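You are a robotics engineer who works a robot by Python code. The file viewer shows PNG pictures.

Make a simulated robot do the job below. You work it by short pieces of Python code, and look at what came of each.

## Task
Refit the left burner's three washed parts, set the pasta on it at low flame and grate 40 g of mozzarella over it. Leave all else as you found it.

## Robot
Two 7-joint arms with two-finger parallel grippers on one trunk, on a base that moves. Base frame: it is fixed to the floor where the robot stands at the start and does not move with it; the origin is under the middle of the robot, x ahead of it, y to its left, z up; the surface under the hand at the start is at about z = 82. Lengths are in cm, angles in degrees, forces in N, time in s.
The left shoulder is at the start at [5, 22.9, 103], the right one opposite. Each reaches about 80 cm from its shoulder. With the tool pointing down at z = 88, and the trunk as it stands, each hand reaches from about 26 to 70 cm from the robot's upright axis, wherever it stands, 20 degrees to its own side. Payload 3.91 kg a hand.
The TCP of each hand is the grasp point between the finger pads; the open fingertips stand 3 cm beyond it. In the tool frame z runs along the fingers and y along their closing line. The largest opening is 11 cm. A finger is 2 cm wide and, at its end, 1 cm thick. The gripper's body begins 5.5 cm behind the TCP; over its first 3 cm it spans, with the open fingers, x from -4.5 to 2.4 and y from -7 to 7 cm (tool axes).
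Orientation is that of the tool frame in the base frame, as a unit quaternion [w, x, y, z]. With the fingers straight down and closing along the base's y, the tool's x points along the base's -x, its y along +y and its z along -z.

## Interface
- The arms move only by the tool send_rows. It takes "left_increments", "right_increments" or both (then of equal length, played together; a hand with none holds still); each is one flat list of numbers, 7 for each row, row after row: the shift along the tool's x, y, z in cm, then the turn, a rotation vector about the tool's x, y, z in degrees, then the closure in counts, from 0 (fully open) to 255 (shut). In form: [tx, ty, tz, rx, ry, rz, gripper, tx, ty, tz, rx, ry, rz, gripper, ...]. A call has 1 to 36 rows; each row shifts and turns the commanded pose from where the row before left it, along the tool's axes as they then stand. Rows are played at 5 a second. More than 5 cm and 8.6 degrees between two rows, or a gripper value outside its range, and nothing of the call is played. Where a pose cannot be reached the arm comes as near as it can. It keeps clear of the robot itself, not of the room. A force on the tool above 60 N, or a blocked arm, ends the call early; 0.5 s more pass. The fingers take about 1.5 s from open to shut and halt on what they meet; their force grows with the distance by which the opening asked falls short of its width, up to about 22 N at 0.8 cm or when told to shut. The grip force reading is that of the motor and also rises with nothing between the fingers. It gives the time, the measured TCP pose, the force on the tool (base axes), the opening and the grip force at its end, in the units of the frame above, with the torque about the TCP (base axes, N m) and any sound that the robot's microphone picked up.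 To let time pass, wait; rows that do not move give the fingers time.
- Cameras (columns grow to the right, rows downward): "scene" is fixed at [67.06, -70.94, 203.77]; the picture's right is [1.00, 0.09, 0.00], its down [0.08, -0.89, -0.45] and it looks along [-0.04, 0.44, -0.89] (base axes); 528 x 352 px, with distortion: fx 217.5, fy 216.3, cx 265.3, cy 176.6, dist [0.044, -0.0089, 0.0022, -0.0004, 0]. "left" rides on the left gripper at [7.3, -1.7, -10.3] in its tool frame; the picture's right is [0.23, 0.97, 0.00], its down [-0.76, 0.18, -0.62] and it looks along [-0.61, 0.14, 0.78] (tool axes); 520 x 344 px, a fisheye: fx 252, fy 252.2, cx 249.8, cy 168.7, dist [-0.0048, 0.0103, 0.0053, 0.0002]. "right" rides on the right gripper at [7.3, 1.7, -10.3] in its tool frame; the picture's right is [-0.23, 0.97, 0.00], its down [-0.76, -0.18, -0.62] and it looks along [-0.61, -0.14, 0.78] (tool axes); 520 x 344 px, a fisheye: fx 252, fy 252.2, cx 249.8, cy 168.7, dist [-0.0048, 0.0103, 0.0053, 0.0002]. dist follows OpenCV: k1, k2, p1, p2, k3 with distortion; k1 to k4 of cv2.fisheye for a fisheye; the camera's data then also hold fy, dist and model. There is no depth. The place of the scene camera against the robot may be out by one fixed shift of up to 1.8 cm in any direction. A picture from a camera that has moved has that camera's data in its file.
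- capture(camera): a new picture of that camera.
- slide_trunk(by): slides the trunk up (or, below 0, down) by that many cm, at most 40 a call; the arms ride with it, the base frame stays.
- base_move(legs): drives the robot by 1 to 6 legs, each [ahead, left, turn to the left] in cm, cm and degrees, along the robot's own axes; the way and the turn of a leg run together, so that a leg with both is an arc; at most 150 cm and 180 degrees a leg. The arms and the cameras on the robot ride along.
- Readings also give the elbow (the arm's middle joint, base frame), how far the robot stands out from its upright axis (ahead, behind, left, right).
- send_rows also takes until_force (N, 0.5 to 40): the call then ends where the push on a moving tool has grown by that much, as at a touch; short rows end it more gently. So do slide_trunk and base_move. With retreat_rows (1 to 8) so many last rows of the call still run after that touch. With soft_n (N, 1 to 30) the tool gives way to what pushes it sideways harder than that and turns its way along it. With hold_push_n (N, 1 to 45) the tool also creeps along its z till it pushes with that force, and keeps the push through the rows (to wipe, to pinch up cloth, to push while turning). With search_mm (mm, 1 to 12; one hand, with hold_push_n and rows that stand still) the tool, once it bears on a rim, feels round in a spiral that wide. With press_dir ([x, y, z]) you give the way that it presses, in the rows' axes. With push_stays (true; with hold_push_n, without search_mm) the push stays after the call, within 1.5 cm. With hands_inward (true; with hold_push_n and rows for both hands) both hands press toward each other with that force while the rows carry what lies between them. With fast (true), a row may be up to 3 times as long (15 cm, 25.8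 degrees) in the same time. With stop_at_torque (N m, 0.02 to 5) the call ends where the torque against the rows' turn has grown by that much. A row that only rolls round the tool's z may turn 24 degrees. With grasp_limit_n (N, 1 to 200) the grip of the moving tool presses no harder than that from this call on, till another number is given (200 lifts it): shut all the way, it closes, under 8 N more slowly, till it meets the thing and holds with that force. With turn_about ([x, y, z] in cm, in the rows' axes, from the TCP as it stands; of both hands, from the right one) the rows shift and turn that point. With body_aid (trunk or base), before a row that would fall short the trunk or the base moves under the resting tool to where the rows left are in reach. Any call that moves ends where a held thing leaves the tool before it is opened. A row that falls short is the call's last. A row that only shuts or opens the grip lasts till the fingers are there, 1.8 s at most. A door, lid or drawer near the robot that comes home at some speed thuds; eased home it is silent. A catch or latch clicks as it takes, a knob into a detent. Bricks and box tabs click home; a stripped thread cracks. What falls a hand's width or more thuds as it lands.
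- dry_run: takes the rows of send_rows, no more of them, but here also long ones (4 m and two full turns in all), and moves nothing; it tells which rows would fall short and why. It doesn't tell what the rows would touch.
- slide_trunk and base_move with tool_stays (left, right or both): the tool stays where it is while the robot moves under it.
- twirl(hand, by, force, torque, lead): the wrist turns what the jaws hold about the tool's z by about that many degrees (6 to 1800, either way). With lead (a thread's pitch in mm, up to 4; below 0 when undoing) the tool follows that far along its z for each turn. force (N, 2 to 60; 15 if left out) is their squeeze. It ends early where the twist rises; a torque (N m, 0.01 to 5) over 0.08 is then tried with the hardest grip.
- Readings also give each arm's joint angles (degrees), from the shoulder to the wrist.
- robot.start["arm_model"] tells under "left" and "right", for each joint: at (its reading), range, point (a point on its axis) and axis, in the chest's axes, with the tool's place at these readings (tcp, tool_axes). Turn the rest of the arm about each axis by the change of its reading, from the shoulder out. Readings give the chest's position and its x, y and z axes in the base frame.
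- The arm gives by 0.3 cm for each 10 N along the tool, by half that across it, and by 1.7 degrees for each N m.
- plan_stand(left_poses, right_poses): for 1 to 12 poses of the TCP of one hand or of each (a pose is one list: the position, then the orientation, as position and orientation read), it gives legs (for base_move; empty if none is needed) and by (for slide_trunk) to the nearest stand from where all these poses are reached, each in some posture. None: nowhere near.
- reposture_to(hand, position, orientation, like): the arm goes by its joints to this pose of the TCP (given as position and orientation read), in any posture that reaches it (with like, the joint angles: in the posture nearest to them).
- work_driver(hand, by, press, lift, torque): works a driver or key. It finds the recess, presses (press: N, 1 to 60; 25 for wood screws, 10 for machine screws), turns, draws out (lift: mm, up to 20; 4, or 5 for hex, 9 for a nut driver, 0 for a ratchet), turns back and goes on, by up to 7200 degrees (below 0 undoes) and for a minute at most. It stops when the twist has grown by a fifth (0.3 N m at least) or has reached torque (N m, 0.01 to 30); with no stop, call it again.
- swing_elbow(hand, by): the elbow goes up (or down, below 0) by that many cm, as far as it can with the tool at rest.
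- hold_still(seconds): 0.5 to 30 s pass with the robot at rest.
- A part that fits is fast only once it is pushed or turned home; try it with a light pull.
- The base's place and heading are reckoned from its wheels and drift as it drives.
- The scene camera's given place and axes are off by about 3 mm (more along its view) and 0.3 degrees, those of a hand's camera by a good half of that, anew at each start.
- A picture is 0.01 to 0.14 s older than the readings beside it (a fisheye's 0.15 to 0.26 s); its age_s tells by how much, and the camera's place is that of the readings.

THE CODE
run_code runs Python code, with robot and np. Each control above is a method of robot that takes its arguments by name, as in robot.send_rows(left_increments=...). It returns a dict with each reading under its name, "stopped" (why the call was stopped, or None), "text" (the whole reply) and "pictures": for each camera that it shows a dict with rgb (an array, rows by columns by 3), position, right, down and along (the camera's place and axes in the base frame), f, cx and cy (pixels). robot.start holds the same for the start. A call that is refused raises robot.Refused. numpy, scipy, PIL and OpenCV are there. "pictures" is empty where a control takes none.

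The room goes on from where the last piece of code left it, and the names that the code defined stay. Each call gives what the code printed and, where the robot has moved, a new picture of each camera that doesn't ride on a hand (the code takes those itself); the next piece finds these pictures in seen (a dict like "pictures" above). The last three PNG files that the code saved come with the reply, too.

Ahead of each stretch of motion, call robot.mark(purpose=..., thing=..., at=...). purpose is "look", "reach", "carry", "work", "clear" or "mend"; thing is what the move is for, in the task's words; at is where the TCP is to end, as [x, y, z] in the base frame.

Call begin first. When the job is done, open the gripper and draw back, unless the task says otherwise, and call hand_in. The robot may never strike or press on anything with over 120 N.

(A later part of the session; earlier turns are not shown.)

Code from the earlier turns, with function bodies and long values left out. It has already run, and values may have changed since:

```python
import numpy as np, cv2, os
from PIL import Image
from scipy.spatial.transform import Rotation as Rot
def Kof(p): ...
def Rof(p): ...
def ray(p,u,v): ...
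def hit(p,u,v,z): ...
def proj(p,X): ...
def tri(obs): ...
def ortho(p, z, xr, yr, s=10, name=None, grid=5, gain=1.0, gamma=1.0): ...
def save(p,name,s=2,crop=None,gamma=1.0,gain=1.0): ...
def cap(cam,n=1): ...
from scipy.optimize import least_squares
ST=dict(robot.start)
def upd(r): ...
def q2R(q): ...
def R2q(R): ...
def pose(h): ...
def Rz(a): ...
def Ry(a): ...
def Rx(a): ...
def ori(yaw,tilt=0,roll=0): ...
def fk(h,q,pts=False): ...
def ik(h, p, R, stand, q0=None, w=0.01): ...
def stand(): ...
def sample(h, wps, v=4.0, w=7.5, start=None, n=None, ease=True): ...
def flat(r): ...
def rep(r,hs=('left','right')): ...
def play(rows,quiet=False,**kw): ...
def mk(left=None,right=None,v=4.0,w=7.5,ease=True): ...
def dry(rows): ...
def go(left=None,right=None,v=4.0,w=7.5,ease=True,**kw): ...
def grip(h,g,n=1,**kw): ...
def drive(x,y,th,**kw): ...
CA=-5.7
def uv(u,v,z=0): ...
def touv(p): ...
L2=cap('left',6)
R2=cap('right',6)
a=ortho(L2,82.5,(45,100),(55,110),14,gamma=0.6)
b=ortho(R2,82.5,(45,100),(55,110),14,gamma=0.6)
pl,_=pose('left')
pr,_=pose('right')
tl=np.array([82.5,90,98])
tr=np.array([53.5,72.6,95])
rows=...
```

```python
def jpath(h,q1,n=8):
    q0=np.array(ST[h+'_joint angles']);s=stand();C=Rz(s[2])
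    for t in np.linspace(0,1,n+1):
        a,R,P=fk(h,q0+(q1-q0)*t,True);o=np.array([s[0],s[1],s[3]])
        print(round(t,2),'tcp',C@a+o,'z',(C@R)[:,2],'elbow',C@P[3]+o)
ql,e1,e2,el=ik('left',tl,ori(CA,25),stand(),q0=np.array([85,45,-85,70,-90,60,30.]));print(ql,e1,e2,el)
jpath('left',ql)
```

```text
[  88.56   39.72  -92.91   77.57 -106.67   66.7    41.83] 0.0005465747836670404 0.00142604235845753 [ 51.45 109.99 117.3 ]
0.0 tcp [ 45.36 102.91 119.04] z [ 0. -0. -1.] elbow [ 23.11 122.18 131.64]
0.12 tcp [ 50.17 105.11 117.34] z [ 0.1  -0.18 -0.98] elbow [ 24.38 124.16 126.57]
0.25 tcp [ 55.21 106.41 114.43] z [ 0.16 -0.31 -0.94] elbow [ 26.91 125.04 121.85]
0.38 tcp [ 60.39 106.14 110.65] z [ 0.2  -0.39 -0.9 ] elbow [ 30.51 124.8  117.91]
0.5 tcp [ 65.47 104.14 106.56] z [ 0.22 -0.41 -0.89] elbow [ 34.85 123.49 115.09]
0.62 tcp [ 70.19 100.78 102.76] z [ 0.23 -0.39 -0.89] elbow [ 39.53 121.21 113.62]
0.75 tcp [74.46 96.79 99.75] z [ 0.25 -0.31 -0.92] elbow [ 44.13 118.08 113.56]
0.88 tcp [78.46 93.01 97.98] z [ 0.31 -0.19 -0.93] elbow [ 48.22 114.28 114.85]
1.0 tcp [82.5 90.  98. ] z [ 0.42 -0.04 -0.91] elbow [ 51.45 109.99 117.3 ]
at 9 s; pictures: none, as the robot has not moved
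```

```python
robot.mark(purpose='reach',thing="burner's pan support",at=[86,89.5,85])
r=upd(robot.reposture_to(hand='left',position=flat(tl),orientation=flat(R2q(ori(CA,25))),like=flat(ql)));rep(r,['left'])
robot.mark(purpose='reach',thing="burner's steel ring",at=[57,72.2,85])
r=go(right=[((pr+tr)/2+[0,0,3],ori(CA+90,5)),(tr,ori(CA,20))])
L3=cap('left',4);R3=cap('right',4);save(L3,'l.png',3,(0,0,520,260),gamma=0.6);save(R3,'r.png',3,(0,0,520,260),gamma=0.7)
```

```text
t 13.1 stopped None base [17.37, 71.84, -5.8] chest z 118.46
left [82.45 90.06 98.13] z [ 0.42 -0.04 -0.91] y [-0.1 -1.  -0. ] F [-0.7, -0.7, -0.3] T [0.01, -0.02, 0.01] w 11.0 0.0 
   q [85.5, 39.2, -88.7, 77.0, -109.2, 68.4, 41.0] el [51.6, 109.85, 116.71]
t 19.0 stopped None base [17.37, 71.83, -5.8] chest z 118.36
right [53.42 72.61 94.81] z [ 0.34 -0.03 -0.94] y [-0.1 -1.  -0. ] F [-0.4, 0.0, 0.2] T [-0.02, 0.02, -0.01] w 11.03 0.1 
   q [98.1, 5.2, -107.2, 113.8, -108.6, 78.5, 112.4] el [50.75, 44.62, 122.22]
right joints allow a turn about the tool's z of: [80.0, -290.0]
at 19 s; pictures: scene, l.png, r.png
```

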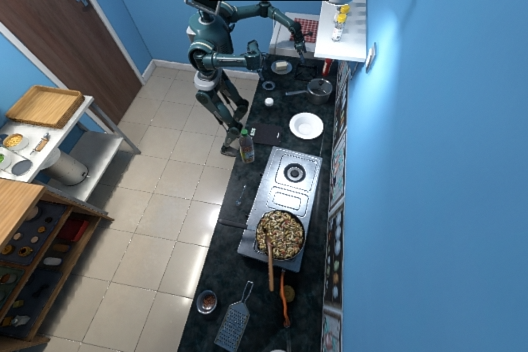

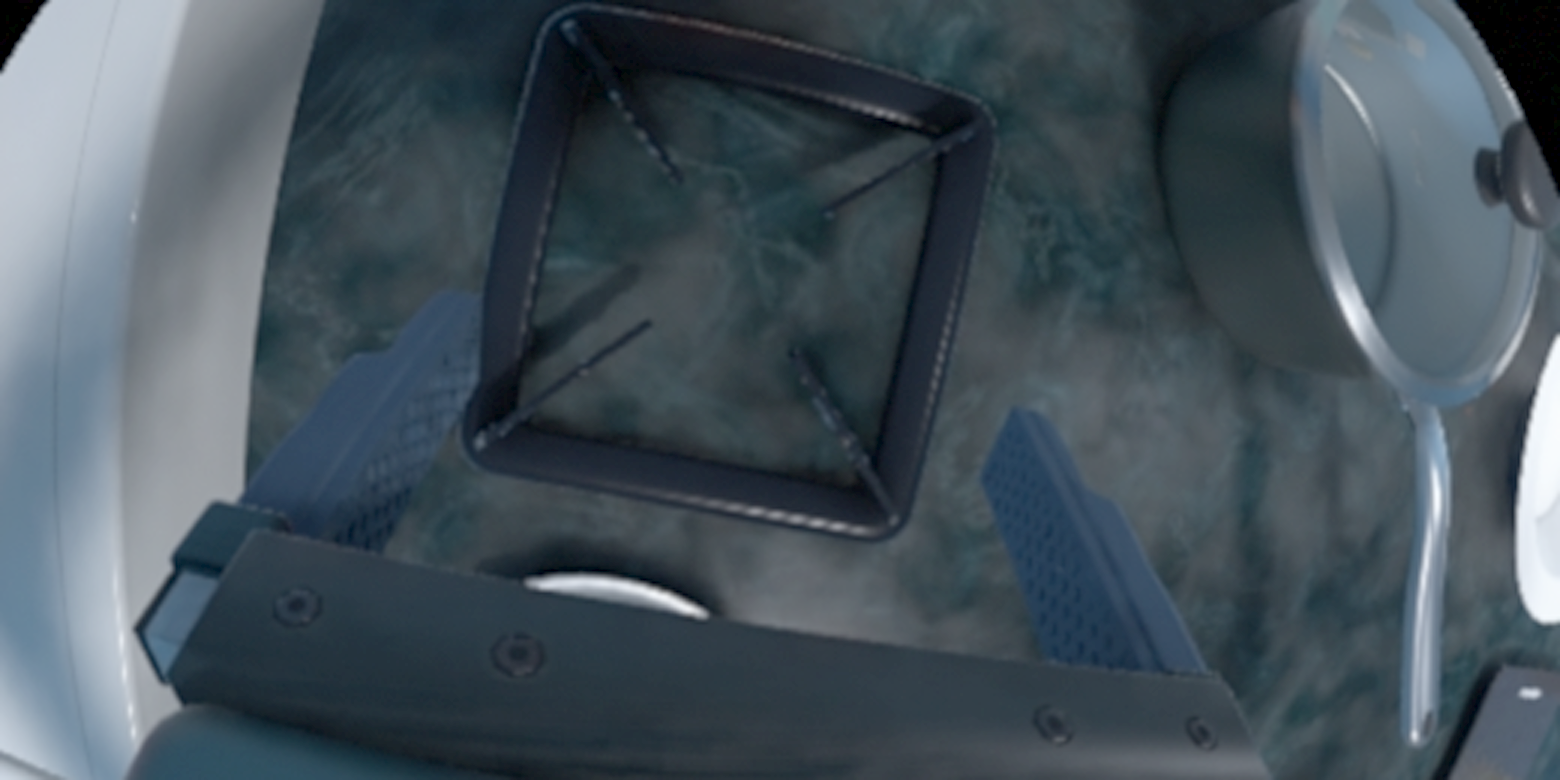

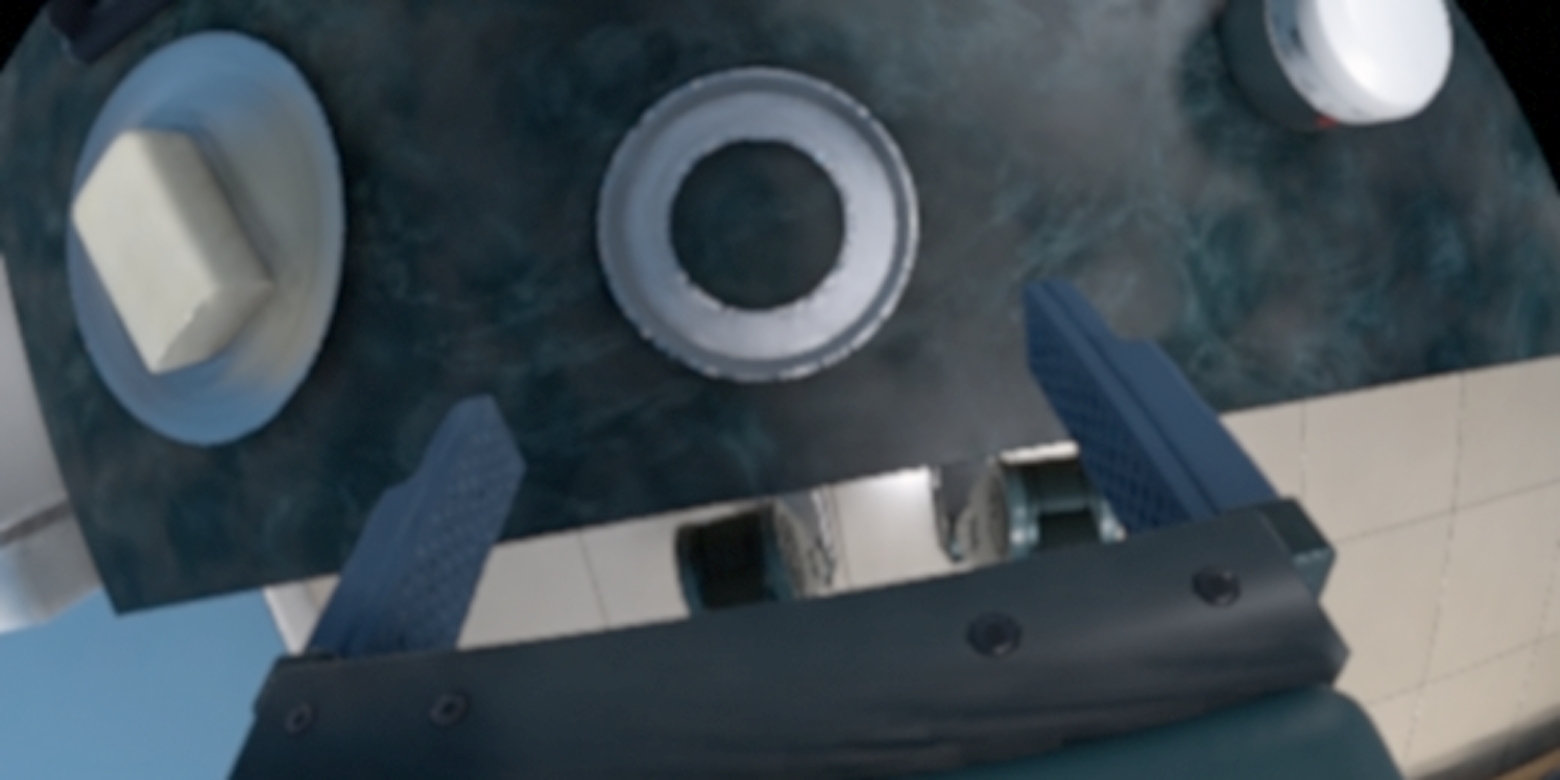

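```python
a=ortho(L3,83,(74,98),(78,102),32,grid=2,gamma=0.5);b=ortho(R3,83,(50,66),(64,80),48,grid=1,gamma=0.7)
Image.fromarray(np.hstack([a,b])).save('o1.png')
def circ(P):
    P=np.array(P)[:,:2];A=np.c_[2*P,np.ones(len(P))];s=np.linalg.lstsq(A,(P**2).sum(1),rcond=None)[0];r=np.sqrt(s[2]+s[0]**2+s[1]**2)
    return s[:2],r,np.abs(np.linalg.norm(P-s[:2],axis=1)-r).max()
for z in(82,82.5,83,83.5):
    print(z,'outer',circ([hit(R3,u/3,v/3,z) for u,v in[(597,228),(757,66),(919,225),(757,381),(643,112),(872,112),(645,338),(870,337)]]),'L2',circ([hit(L2,65+u/7,60+v/7,z) for u,v in[(112,210),(235,80),(392,250),(270,385),(150,105),(355,355)]])[:2])
    print(z,'inner',circ([hit(R3,u/3,v/3,z) for u,v in[(670,226),(757,140),(846,224),(757,311)]]),'L2',circ([hit(L2,65+u/7,60+v/7,z) for u,v in[(185,215),(255,142),(335,230),(265,308)]])[:2])
# prong tips and corners
print(tri([(L3,797/3,350/3),(R2,310+1168/7,845/7)]),tri([(L3,797/3,350/3),(L2,65+715/7,60+925/7)]))
print(tri([(L3,828/3,215/3),(R2,310+1128/7,968/7)]))
print('corner',tri([(L3,893/3,533/3),(R2,310+1035/7,668/7),(L2,65+597/7,60+745/7)]))
print('corner',tri([(L3,470/3,455/3),(L2,65+1062/7,60+825/7)]))
```

```text
82 outer (array([57.95, 71.92]), np.float64(5.34902286702113), np.float64(0.026854592925949383)) L2 (array([58.68, 71.52]), np.float64(5.351088198168531))
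82 inner (array([57.84, 71.89]), np.float64(2.8770332307160746), np.float64(0.012036025558058494)) L2 (array([58.31, 72.05]), np.float64(2.86148364326775))
82.5 outer (array([57.92, 71.89]), np.float64(5.242595830271716), np.float64(0.02632027949740845)) L2 (array([58.45, 71.84]), np.float64(5.294270527769951))
82.5 inner (array([57.81, 71.86]), np.float64(2.8197902297081474), np.float64(0.011796550319400634)) L2 (array([58.09, 72.36]), np.float64(2.831100508385389))
83 outer (array([57.89, 71.87]), np.float64(5.136168793522779), np.float64(0.025785966068160526)) L2 (array([58.23, 72.16]), np.float64(5.237452857371202))
83 inner (array([57.78, 71.83]), np.float64(2.762547228698509), np.float64(0.011557075078727053)) L2 (array([57.87, 72.68]), np.float64(2.800717373503882))
83.5 outer (array([57.85, 71.84]), np.float64(5.029741756773806), np.float64(0.0252516526393487)) L2 (array([58.01, 72.49]), np.float64(5.18063518697175))
83.5 inner (array([57.75, 71.8 ]), np.float64(2.7053042276895733), np.float64(0.011317599839060222)) L2 (array([57.66, 73.  ]), np.float64(2.770334238619974))
(array([83.9 , 87.56, 85.31]), [array([-2.6,  3. ]), array([-0.7,  1.3])]) (array([84.15, 86.9 , 83.97]), [array([2.1, 0.6]), array([0.9, 0.1])])
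(array([88.87, 86.83, 85.34]), [array([-0.1,  0.2]), array([-0.1,  0.1])])
corner (array([77.23, 82.26, 82.24]), [array([-1.6,  1.1]), array([0. , 1.7]), array([-0.2, -1.1])])
corner (array([79.08, 99.15, 81.97]), [array([-1. , -0.4]), array([-0.5, -0.2])])
at 19 s; pictures: o1.png
```

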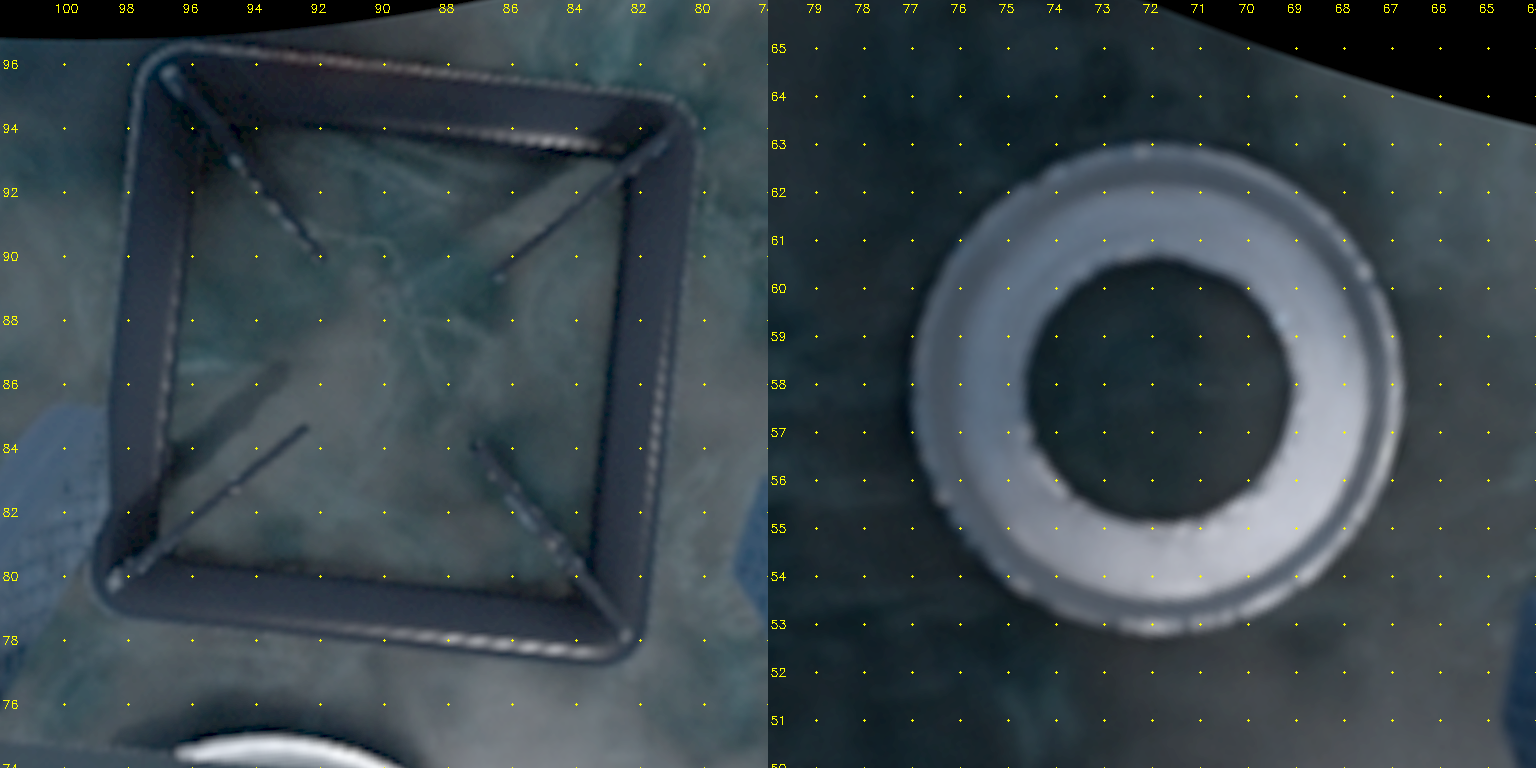

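```python
tips=np.array([hit(L3,u/3,v/3,85.3) for u,v in[(650,323),(681,180),(828,215),(797,350)]]);print(tips,tips.mean(0))
pe=hit(L3,482/3,441/3,85.3);print(pe,hit(L3,583/3,370/3,85.3))
fr=np.array([hit(L3,u/3,v/3,82.6) for u,v in[(700,503),(481,300),(790,43),(951,330)]]);print(fr)
def overlay(p,pts,name,s=3,crop=(0,0,520,260),gamma=0.7,col=(255,0,0)):
    im=p['rgb'][crop[1]:crop[3],crop[0]:crop[2]];im=cv2.resize(im,None,fx=s,fy=s,interpolation=cv2.INTER_CUBIC);im=(255*(im/255.)**gamma).astype(np.uint8).copy()
    for u,v in proj(p,pts): cv2.circle(im,(int(round((u-crop[0]+.5)*s-.5)),int(round((v-crop[1]+.5)*s-.5))),2,col,-1)
    Image.fromarray(im).save(name)
def fingers(h):
    p,R=pose(h);w=ST[h+'_grip_width']/2
    return np.array([p+R@np.array([x,s*w,z]) for s in(-1,1) for x in(-1,1) for z in(3,2,1,0,-1,-2)])
overlay(R3,fingers('right'),'r.png',5,(120,60,440,230));overlay(L3,fingers('left'),'l.png',5,(80,60,400,230))
```

```text
[[84.63 92.28 85.3 ]
 [89.49 91.77 85.3 ]
 [88.9  86.81 85.3 ]
 [84.22 87.34 85.3 ]] [86.81 89.55 85.3 ]
[80.25 97.71 85.3 ] [82.9  94.37 85.3 ]
[[78.05 89.91 82.6 ]
 [85.03 98.76 82.6 ]
 [95.93 88.43 82.6 ]
 [85.69 81.02 82.6 ]]
at 19 s; pictures: r.png, l.png
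```

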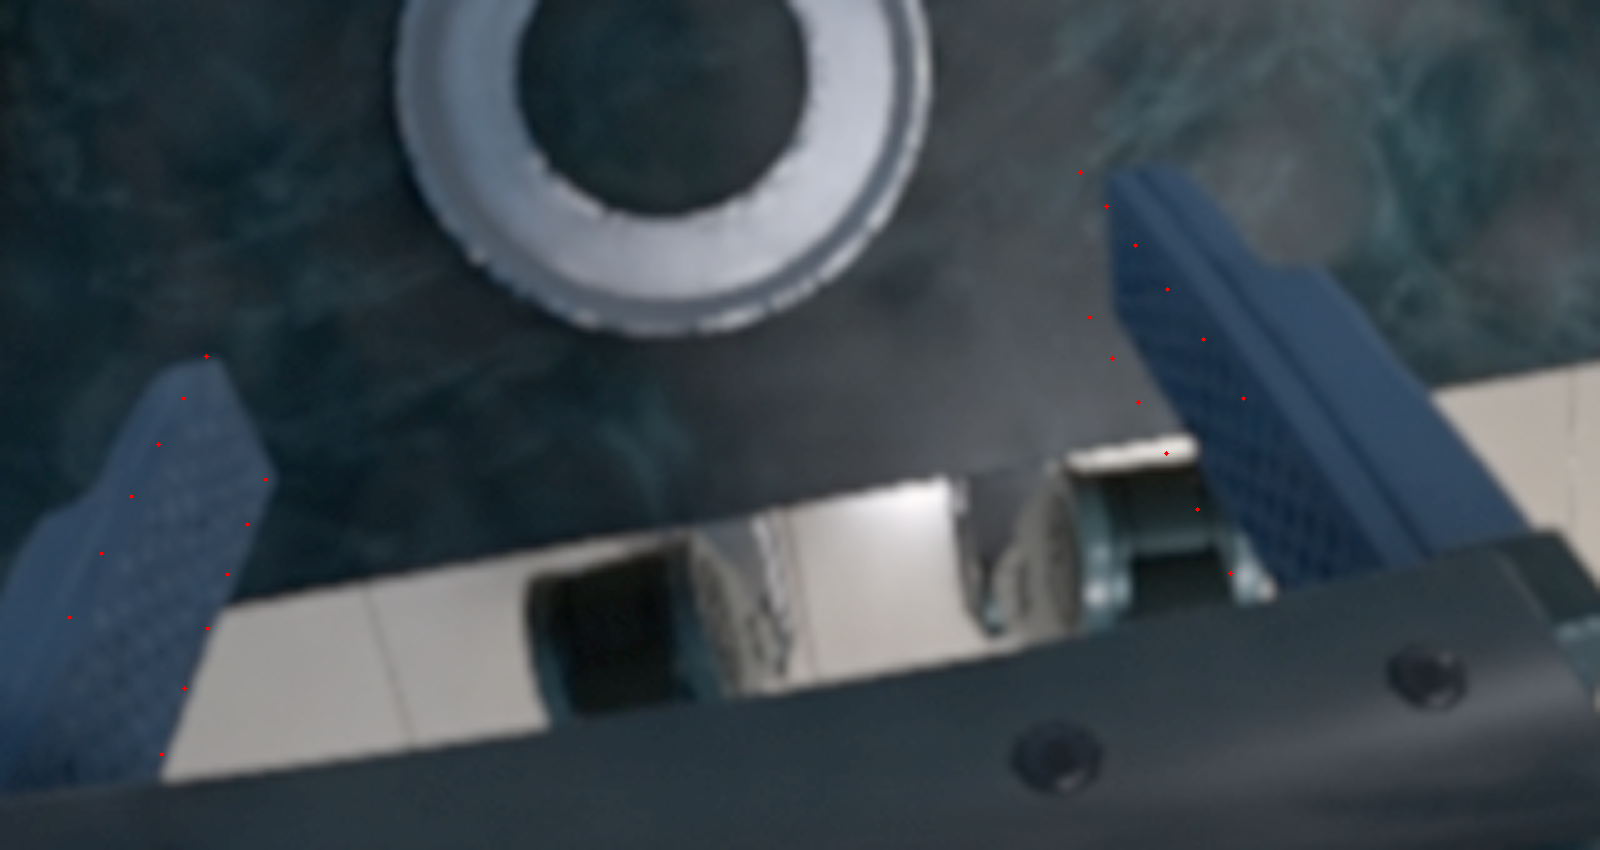

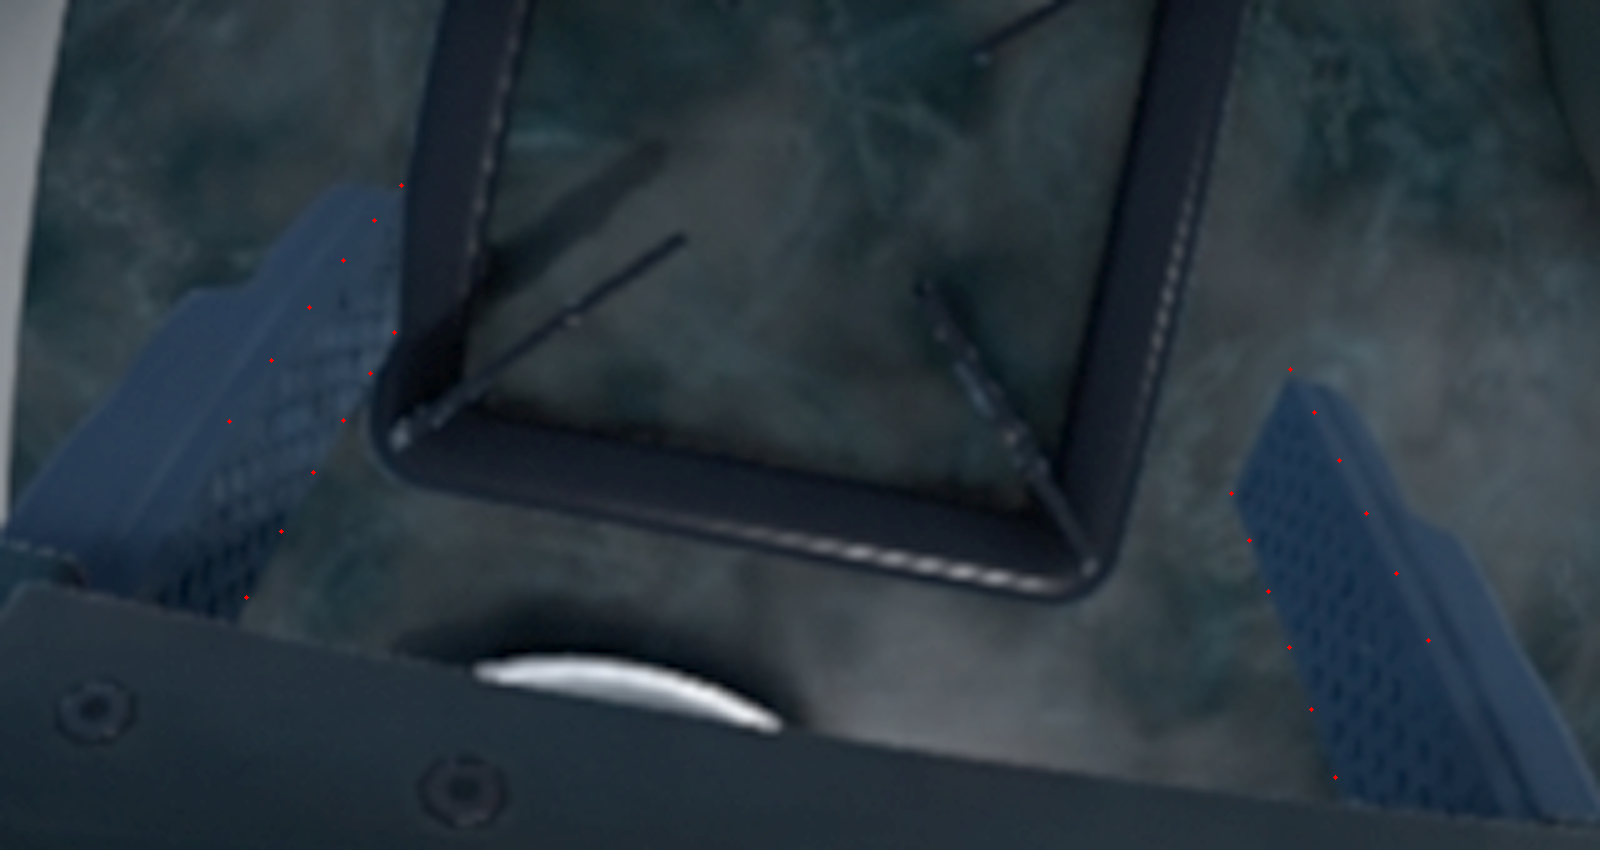

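```python
CAMOFF={'right':np.array([0,-0.22,0]),'left':np.array([0.,0,0])}
def cap(cam,n=1):
    ps=[robot.capture(camera=cam)['pictures'][cam] for i in range(n)]
    p=dict(ps[-1]); p['rgb']=np.mean([q['rgb'].astype(float) for q in ps],0).round().astype(np.uint8)
    if cam!='scene':
        p['tcp'],p['Rt']=pose(cam);p['position']=np.array(p['position'])+p['Rt']@CAMOFF[cam]
    return p
def cnt(w): return int(round(255*(1-w/11.)))
ringC=np.array([57.9,72.12,82.8]);Rr=ori(CA,20);gr_r=ringC-uv(0.7,0);gr_r[2]=85.2
grateC=np.array([86.81,89.55,82.0]);Rg=ori(-51.1,25);gr_l=np.array([83.04,94.22,84.6])-1.9*Rg[:,2]
print(gr_r,gr_l)
robot.mark(purpose='reach',thing="burner's steel ring and pan support",at=flat(gr_r))
rows=mk(left=[(gr_l+[0,0,3.2],Rg,cnt(3.5))],right=[(gr_r+[0,0,1.8],Rr)],v=3)
r=play(rows)
L4=cap('left',3);R4=cap('right',3);overlay(R4,fingers('right'),'r.png',4,(80,30,440,230));overlay(L4,fingers('left'),'l.png',4,(80,0,440,230),gamma=0.55)
```

```text
[57.2  72.19 85.2 ] [82.54 94.84 86.32]
t 21.0 stopped None base [17.37, 71.84, -5.8] chest z 118.36
left [82.55 94.83 89.27] z [ 0.26 -0.34 -0.9 ] y [-0.78 -0.63  0.01] F [0.2, 0.4, -0.3] T [-0.02, 0.0, -0.01] w 3.54 0.1 
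   q [73.2, 42.0, -82.1, 60.1, -85.4, 59.0, -32.3] el [49.78, 111.31, 111.61]
right [57.19 72.21 87.06] z [ 0.34 -0.04 -0.94] y [-0.1  -1.    0.01] F [-0.1, 0.5, 0.3] T [-0.05, 0.02, -0.06] w 11.03 0.1 
   q [89.4, 3.9, -114.4, 102.5, -117.0, 71.4, 107.5] el [51.08, 45.36, 117.35]
left joints allow a turn about the tool's z of: [140.0, -200.0]
right joints allow a turn about the tool's z of: [100.0, -290.0]
at 21 s; pictures: scene, r.png, l.png
```

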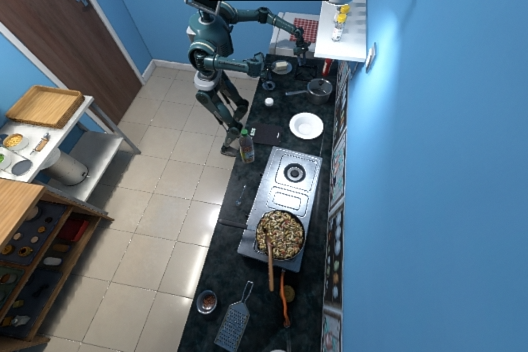

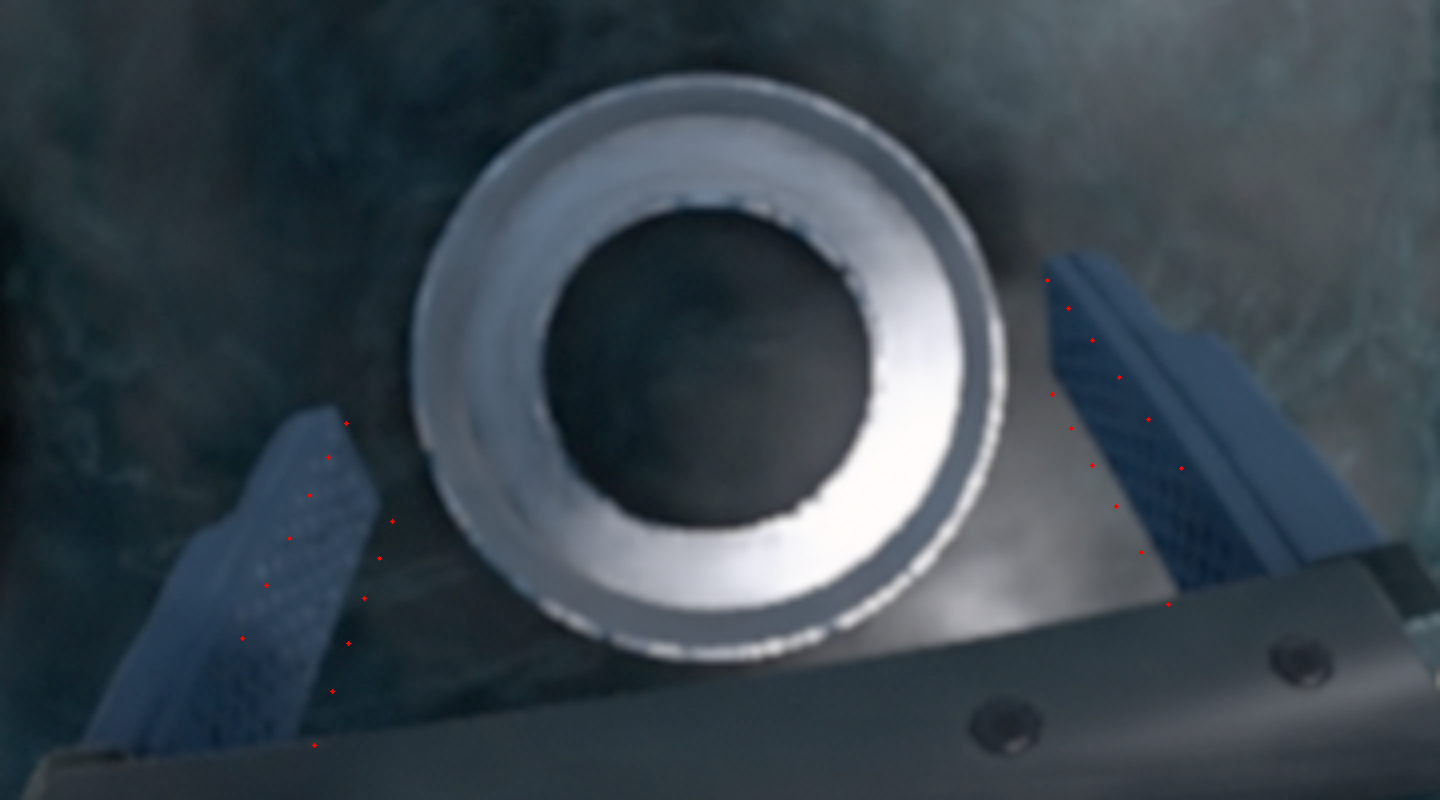

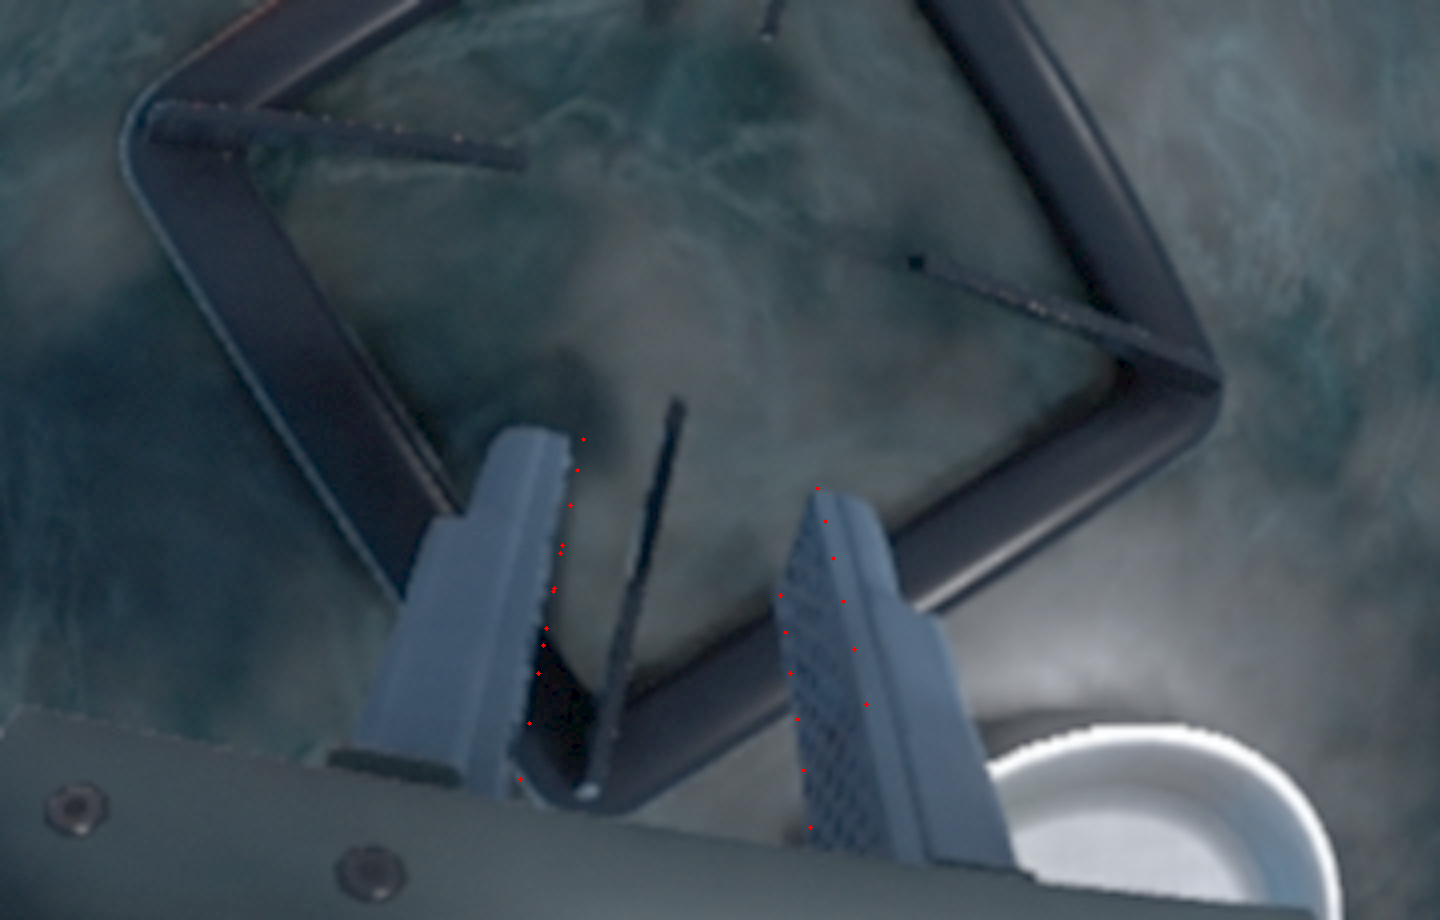

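```python
CT={}
for h in('left','right'):
    p0=np.array(robot.start[h+'_position']);R0_=q2R(robot.start[h+'_orientation']);c=robot.start['pictures'][h]
    CT[h]=(R0_.T@(np.array(c['position'])-p0),R0_.T@Rof(c).T);print(h,CT[h][0],CT[h][1].T.ravel())
def toolof(h,c):
    R=Rof(c).T@CT[h][1].T;R=Rot.from_matrix(R).as_matrix();return np.array(c['position'])-R@CT[h][0],R
for h,ps in(('left',[L3,L4]),('right',[R3,robot.capture(camera='right')['pictures']['right']])):
    for c in ps:
        p,R=toolof(h,c);print(h,p,R[:,2],R[:,1])
    print(pose(h)[0],pose(h)[1][:,2])
rc=robot.capture(camera='right');print(rc['text'],rc['taken'])
```

```text
left [  7.28  -1.73 -10.27] [ 0.23  0.97  0.   -0.76  0.18 -0.62 -0.61  0.14  0.78]
right [  7.21   1.6  -10.28] [-0.23  0.97 -0.   -0.76 -0.18 -0.62 -0.61 -0.14  0.78]
left [82.4  89.91 98.03] [ 0.42 -0.04 -0.91] [-0.1  -0.99 -0.  ]
left [82.64 94.84 89.36] [ 0.26 -0.34 -0.9 ] [-0.78 -0.63  0.01]
[82.55 94.83 89.27] [ 0.26 -0.34 -0.9 ]
right [53.3  72.46 95.01] [ 0.34 -0.03 -0.94] [-0.1  -0.99 -0.01]
right [57.45 72.08 87.23] [ 0.34 -0.04 -0.94] [-0.1 -1.   0. ]
[57.19 72.21 87.06] [ 0.34 -0.04 -0.94]
taken
at 21 s; pictures: none, as the robot has not moved
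```

```python
def orth(M): return Rot.from_matrix(M).as_matrix()
# camera axes in the tool frame from many readings
CT={'left':[np.array([7.3,-1.7,-10.3]),orth(np.array([[0.228,0.9737,0],[-0.7605,0.178,-0.6246],[-0.608,0.1425,0.781]]).T)],
    'right':[np.array([7.3,1.7,-10.3]),orth(np.array([[-0.228,0.9737,0],[-0.7605,-0.178,-0.6246],[-0.608,-0.1425,0.781]]).T)]}
def camat(p,h,tp,tR,off=None):
    q=dict(p);off=CAMOFF[h] if off is None else off
    q['position']=tp+tR@(CT[h][0]+off);A=tR@CT[h][1];q['right'],q['down'],q['along']=A.T;q['tcp']=tp;q['Rt']=tR;return q
def px(x,y,s,c=(0,0)): return ((x+.5)/s-.5+c[0],(y+.5)/s-.5+c[1])
obs={'right':([px(220,360,5,(120,60)),px(278,475,5,(120,60)),px(1107,175,5,(120,60)),px(1118,318,5,(120,60))],R3),
     'left':([px(403,195,5,(80,60)),px(400,330,5,(80,60)),px(1292,378,5,(80,60)),px(1232,487,5,(80,60))],L3)}
for h,(o,P) in obs.items():
    def f(x):
        c=camat(P,h,np.zeros(3),np.eye(3),np.r_[x[:2],0]);pts=[[0.93,-x[2],3],[-0.93,-x[2],3],[0.93,x[2],3],[-0.93,x[2],3]]
        return (proj(c,pts)-o).ravel()
    s=least_squares(f,[0,0,5.5]);print(h,s.x,s.fun);CAMOFF[h]=np.r_[s.x[:2],0]
def cap(cam,n=1):
    ps=[robot.capture(camera=cam)['pictures'][cam] for i in range(n)]
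    p=dict(ps[-1]); p['rgb']=np.mean([q['rgb'].astype(float) for q in ps],0).round().astype(np.uint8)
    if cam!='scene':
        R=orth(Rof(p).T@CT[cam][1].T);t=np.array(p['position'])-R@CT[cam][0]
        t0,R0_=pose(cam)
        if ST.get(cam+'_fused')!=ST['time']:
            if np.linalg.norm(t-t0)<0.6: t=(t+t0)/2;R=Rot.from_matrix([R,R0_]).mean().as_matrix()
            else: print('pose differs',cam,t,t0)
            ST[cam+'_position']=t;ST[cam+'_orientation']=R2q(R);ST[cam+'_fused']=ST['time']
        p=camat(p,cam,*pose(cam))
    return p
R4=cap('right',2);L4=cap('left',2)
for z in (82.6,82.9):print(circ([hit(R4,*px(u,v,4,(80,30)),z) for u,v in[(411,365),(706,72),(1007,365),(706,662),(497,155),(915,155),(499,575),(918,573)]]),pose('right')[0])
tp=np.array([hit(L4,*px(u,v,4,(80,0)),85.3) for u,v in[(678,403),(522,153),(767,37),(917,260),(589,790)]]);print(tp,tp[:4].mean(0),pose('left')[0])
print(tri([(L3,*px(650,323,3)),(L4,*px(678,403,4,(80,0)))]),tri([(L3,*px(828,215,3)),(L4,*px(767,37,4,(80,0)))]),tri([(L3,*px(797,350,3)),(L4,*px(917,260,4,(80,0)))]))
```

```text
right [-0.15 -0.2   5.52] [ 0.37  0.2  -0.24  0.4   0.38  0.34 -0.52 -0.98]
left [0.04 0.01 5.55] [ 0.42 -0.32 -0.34 -0.33 -0.56 -0.13  0.42  0.88]
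(array([58.08, 72.05]), np.float64(5.118525600112748), np.float64(0.04972064297481271)) [57.29 72.19 87.12]
(array([58.12, 72.02]), np.float64(5.026296140243826), np.float64(0.048824738880269614)) [57.29 72.19 87.12]
[[84.68 92.63 85.3 ]
 [89.55 91.94 85.3 ]
 [88.72 87.41 85.3 ]
 [84.12 87.87 85.3 ]
 [80.59 97.97 85.3 ]] [86.77 89.96 85.3 ] [82.62 94.83 89.29]
(array([84.61, 92.41, 83.08]), [array([-0.1,  0.3]), array([-0.2, -0.4])]) (array([89.28, 86.39, 82.81]), [array([0. , 0.5]), array([-0.5, -0.5])]) (array([84.09, 87.1 , 83.4 ]), [array([-0.4,  1.1]), array([-0.7, -1.5])])
at 21 s; pictures: none, as the robot has not moved
```

```python
print(tri([(L3,*px(888,512,3)),(R2,*px(1103,740,7,(310,0)))]))
print(tri([(L3,*px(972,132,3)),(R2,*px(1015,1072,7,(310,0)))]))
print(tri([(L3,*px(482,441,3)),(R2,*px(1343,700,7,(310,0)))]))
pts=[]
for t,c in zip(tips,[(79.6,98.4),(95.7,96.8),(94.0,80.8),(78.0,82.3)]):
    for s in np.linspace(0,1,6): pts.append(t+(np.r_[c,85.3]-t)*s*0.9)
overlay(R2,pts,'r.png',14,(435,80,515,165),gamma=0.45)
overlay(L2,pts,'l.png',14,(140,155,230,210),gamma=0.45)
```

```text
(array([78.67, 83.41, 84.76]), [array([-1.4,  1.6]), array([-0.5,  0.8])])
(array([92.91, 81.91, 84.73]), [array([-0.7,  0.8]), array([-0.1,  0.4])])
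(array([79.96, 98.14, 84.12]), [array([-0.8,  0.9]), array([-0.4,  0.3])])
at 21 s; pictures: r.png, l.png
```

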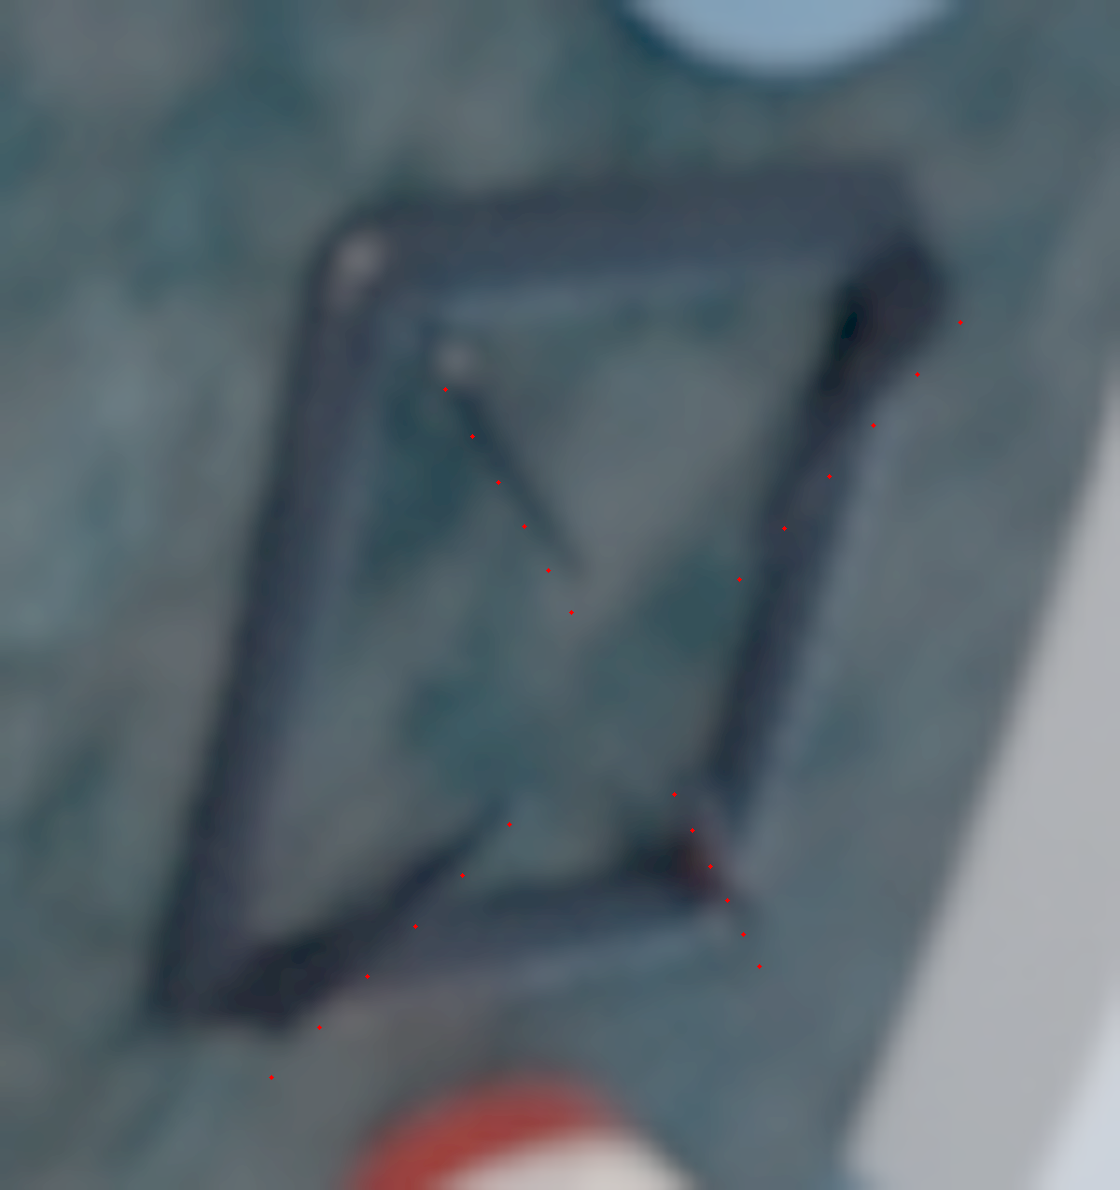

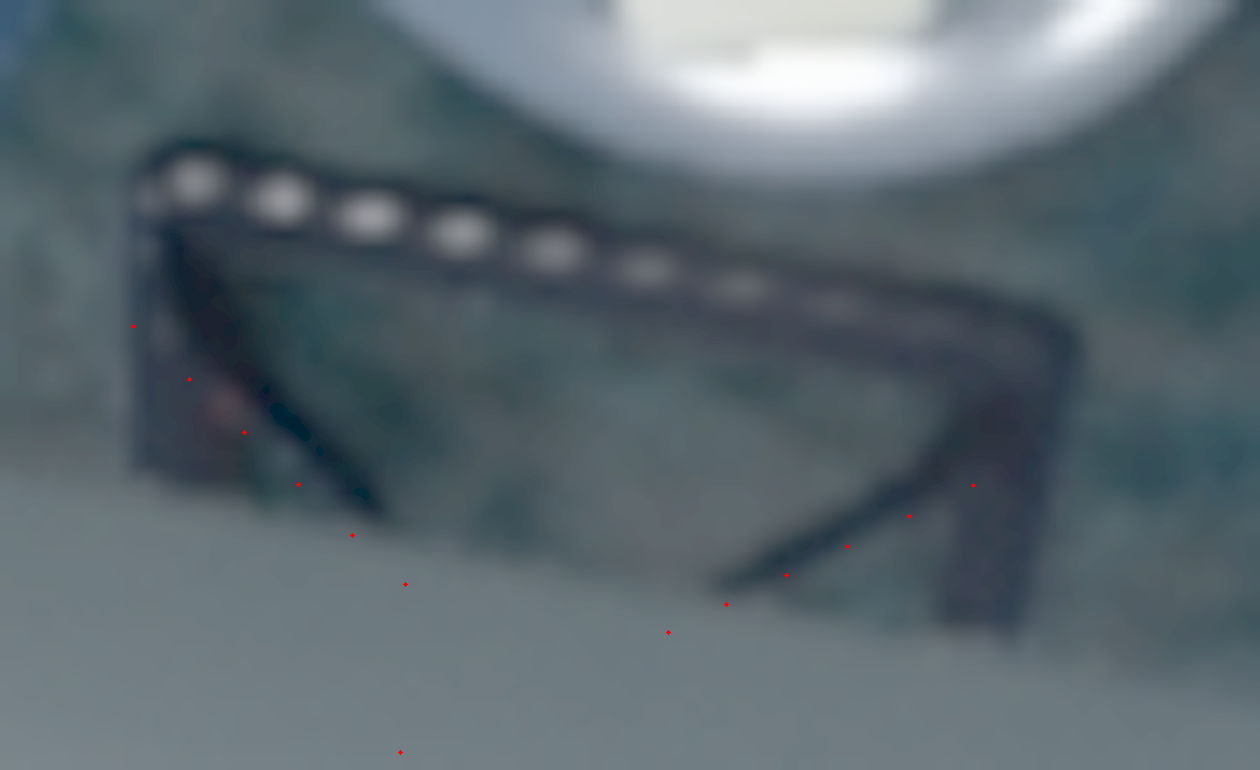

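```python
tp=np.array([hit(L4,*px(u,v,4,(80,0)),84.5) for u,v in[(678,403),(522,153),(767,37),(917,260),(589,790)]]);gc=tp[:4].mean(0);d=tp[4]-tp[0];d/=np.linalg.norm(d);print(tp,gc,d,np.degrees(np.arctan2(-d[1],-d[0])))
cp=tp[0]+d*(6-np.linalg.norm(tp[0]-gc));cp[2]=84.2
gr_l=cp-1.9*Rg[:,2];gr_r=np.array([58.08,72.05,85.15])-uv(0.7,0);print(gr_l,gr_r)
grateC=np.r_[gc[:2],82.0]
robot.mark(purpose='reach',thing="burner's steel ring and pan support",at=flat(gr_r))
r=go(left=[(gr_l,Rg,cnt(3.0))],right=[(gr_r,Rr)],v=0.6,until_force=4)
```

```text
[[84.65 92.56 84.5 ]
 [89.75 91.83 84.5 ]
 [88.88 87.08 84.5 ]
 [84.05 87.56 84.5 ]
 [80.36 98.16 84.5 ]] [86.83 89.76 84.5 ] [-0.61  0.79  0.  ] -52.533273099984065
[82.65 95.12 85.92] [57.38 72.12 85.15]
t 23.0 stopped None base [17.37, 71.83, -5.8] chest z 118.82
left [82.56 95.09 85.94] z [ 0.27 -0.33 -0.91] y [-0.78 -0.63 -0.  ] F [-0.3, 0.4, 0.7] T [-0.06, -0.05, -0.02] w 3.0 0.0 
   q [69.7, 40.0, -82.2, 56.3, -85.5, 55.6, -35.2] el [49.8, 110.29, 110.46]
right [57.27 72.   85.15] z [ 0.34 -0.04 -0.94] y [-0.11 -0.99 -0.  ] F [0.2, -0.1, 1.4] T [-0.09, 0.01, -0.01] w 11.03 0.0 
   q [86.9, 3.4, -116.4, 100.5, -119.5, 69.5, 108.6] el [51.09, 45.74, 116.31]
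left joints allow a turn about the tool's z of: [130.0, -210.0]
right joints allow a turn about the tool's z of: [100.0, -290.0]
at 23 s; pictures: scene
```

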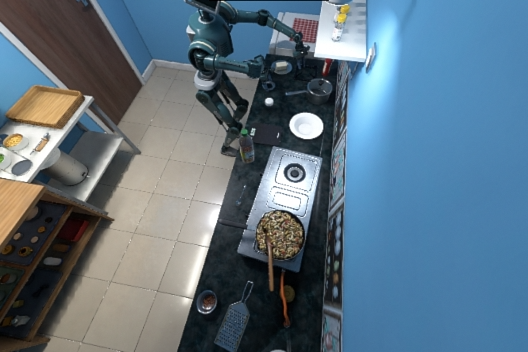

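```python
r=play({'left':np.array([[0,0,0,0,0,0,255.]]),'right':np.array([[0,0,0,0,0,0,float(cnt(9.3))]])})
L5=cap('left',3);R5=cap('right',3);overlay(R5,fingers('right'),'r.png',4,(80,0,440,230));overlay(L5,fingers('left'),'l.png',4,(80,0,440,230),gamma=0.55)
```

```text
t 24.2 stopped None base [17.37, 71.84, -5.8] chest z 118.82
left [82.77 95.06 85.99] z [ 0.27 -0.33 -0.91] y [-0.78 -0.63 -0.  ] F [-0.6, 0.5, -0.3] T [0.03, -0.02, 0.02] w 0.39 21.9 
   q [69.8, 39.9, -82.4, 56.3, -85.8, 55.6, -34.8] el [49.83, 110.28, 110.19]
right [57.26 72.   85.14] z [ 0.34 -0.04 -0.94] y [-0.11 -0.99 -0.  ] F [0.3, -0.5, 2.5] T [-0.03, 0.02, 0.01] w 9.84 13.1 
   q [86.9, 3.3, -116.4, 100.5, -119.6, 69.6, 108.7] el [51.09, 45.74, 116.31]
left joints allow a turn about the tool's z of: [130.0, -210.0]
right joints allow a turn about the tool's z of: [100.0, -290.0]
at 24 s; pictures: scene, r.png, l.png
```

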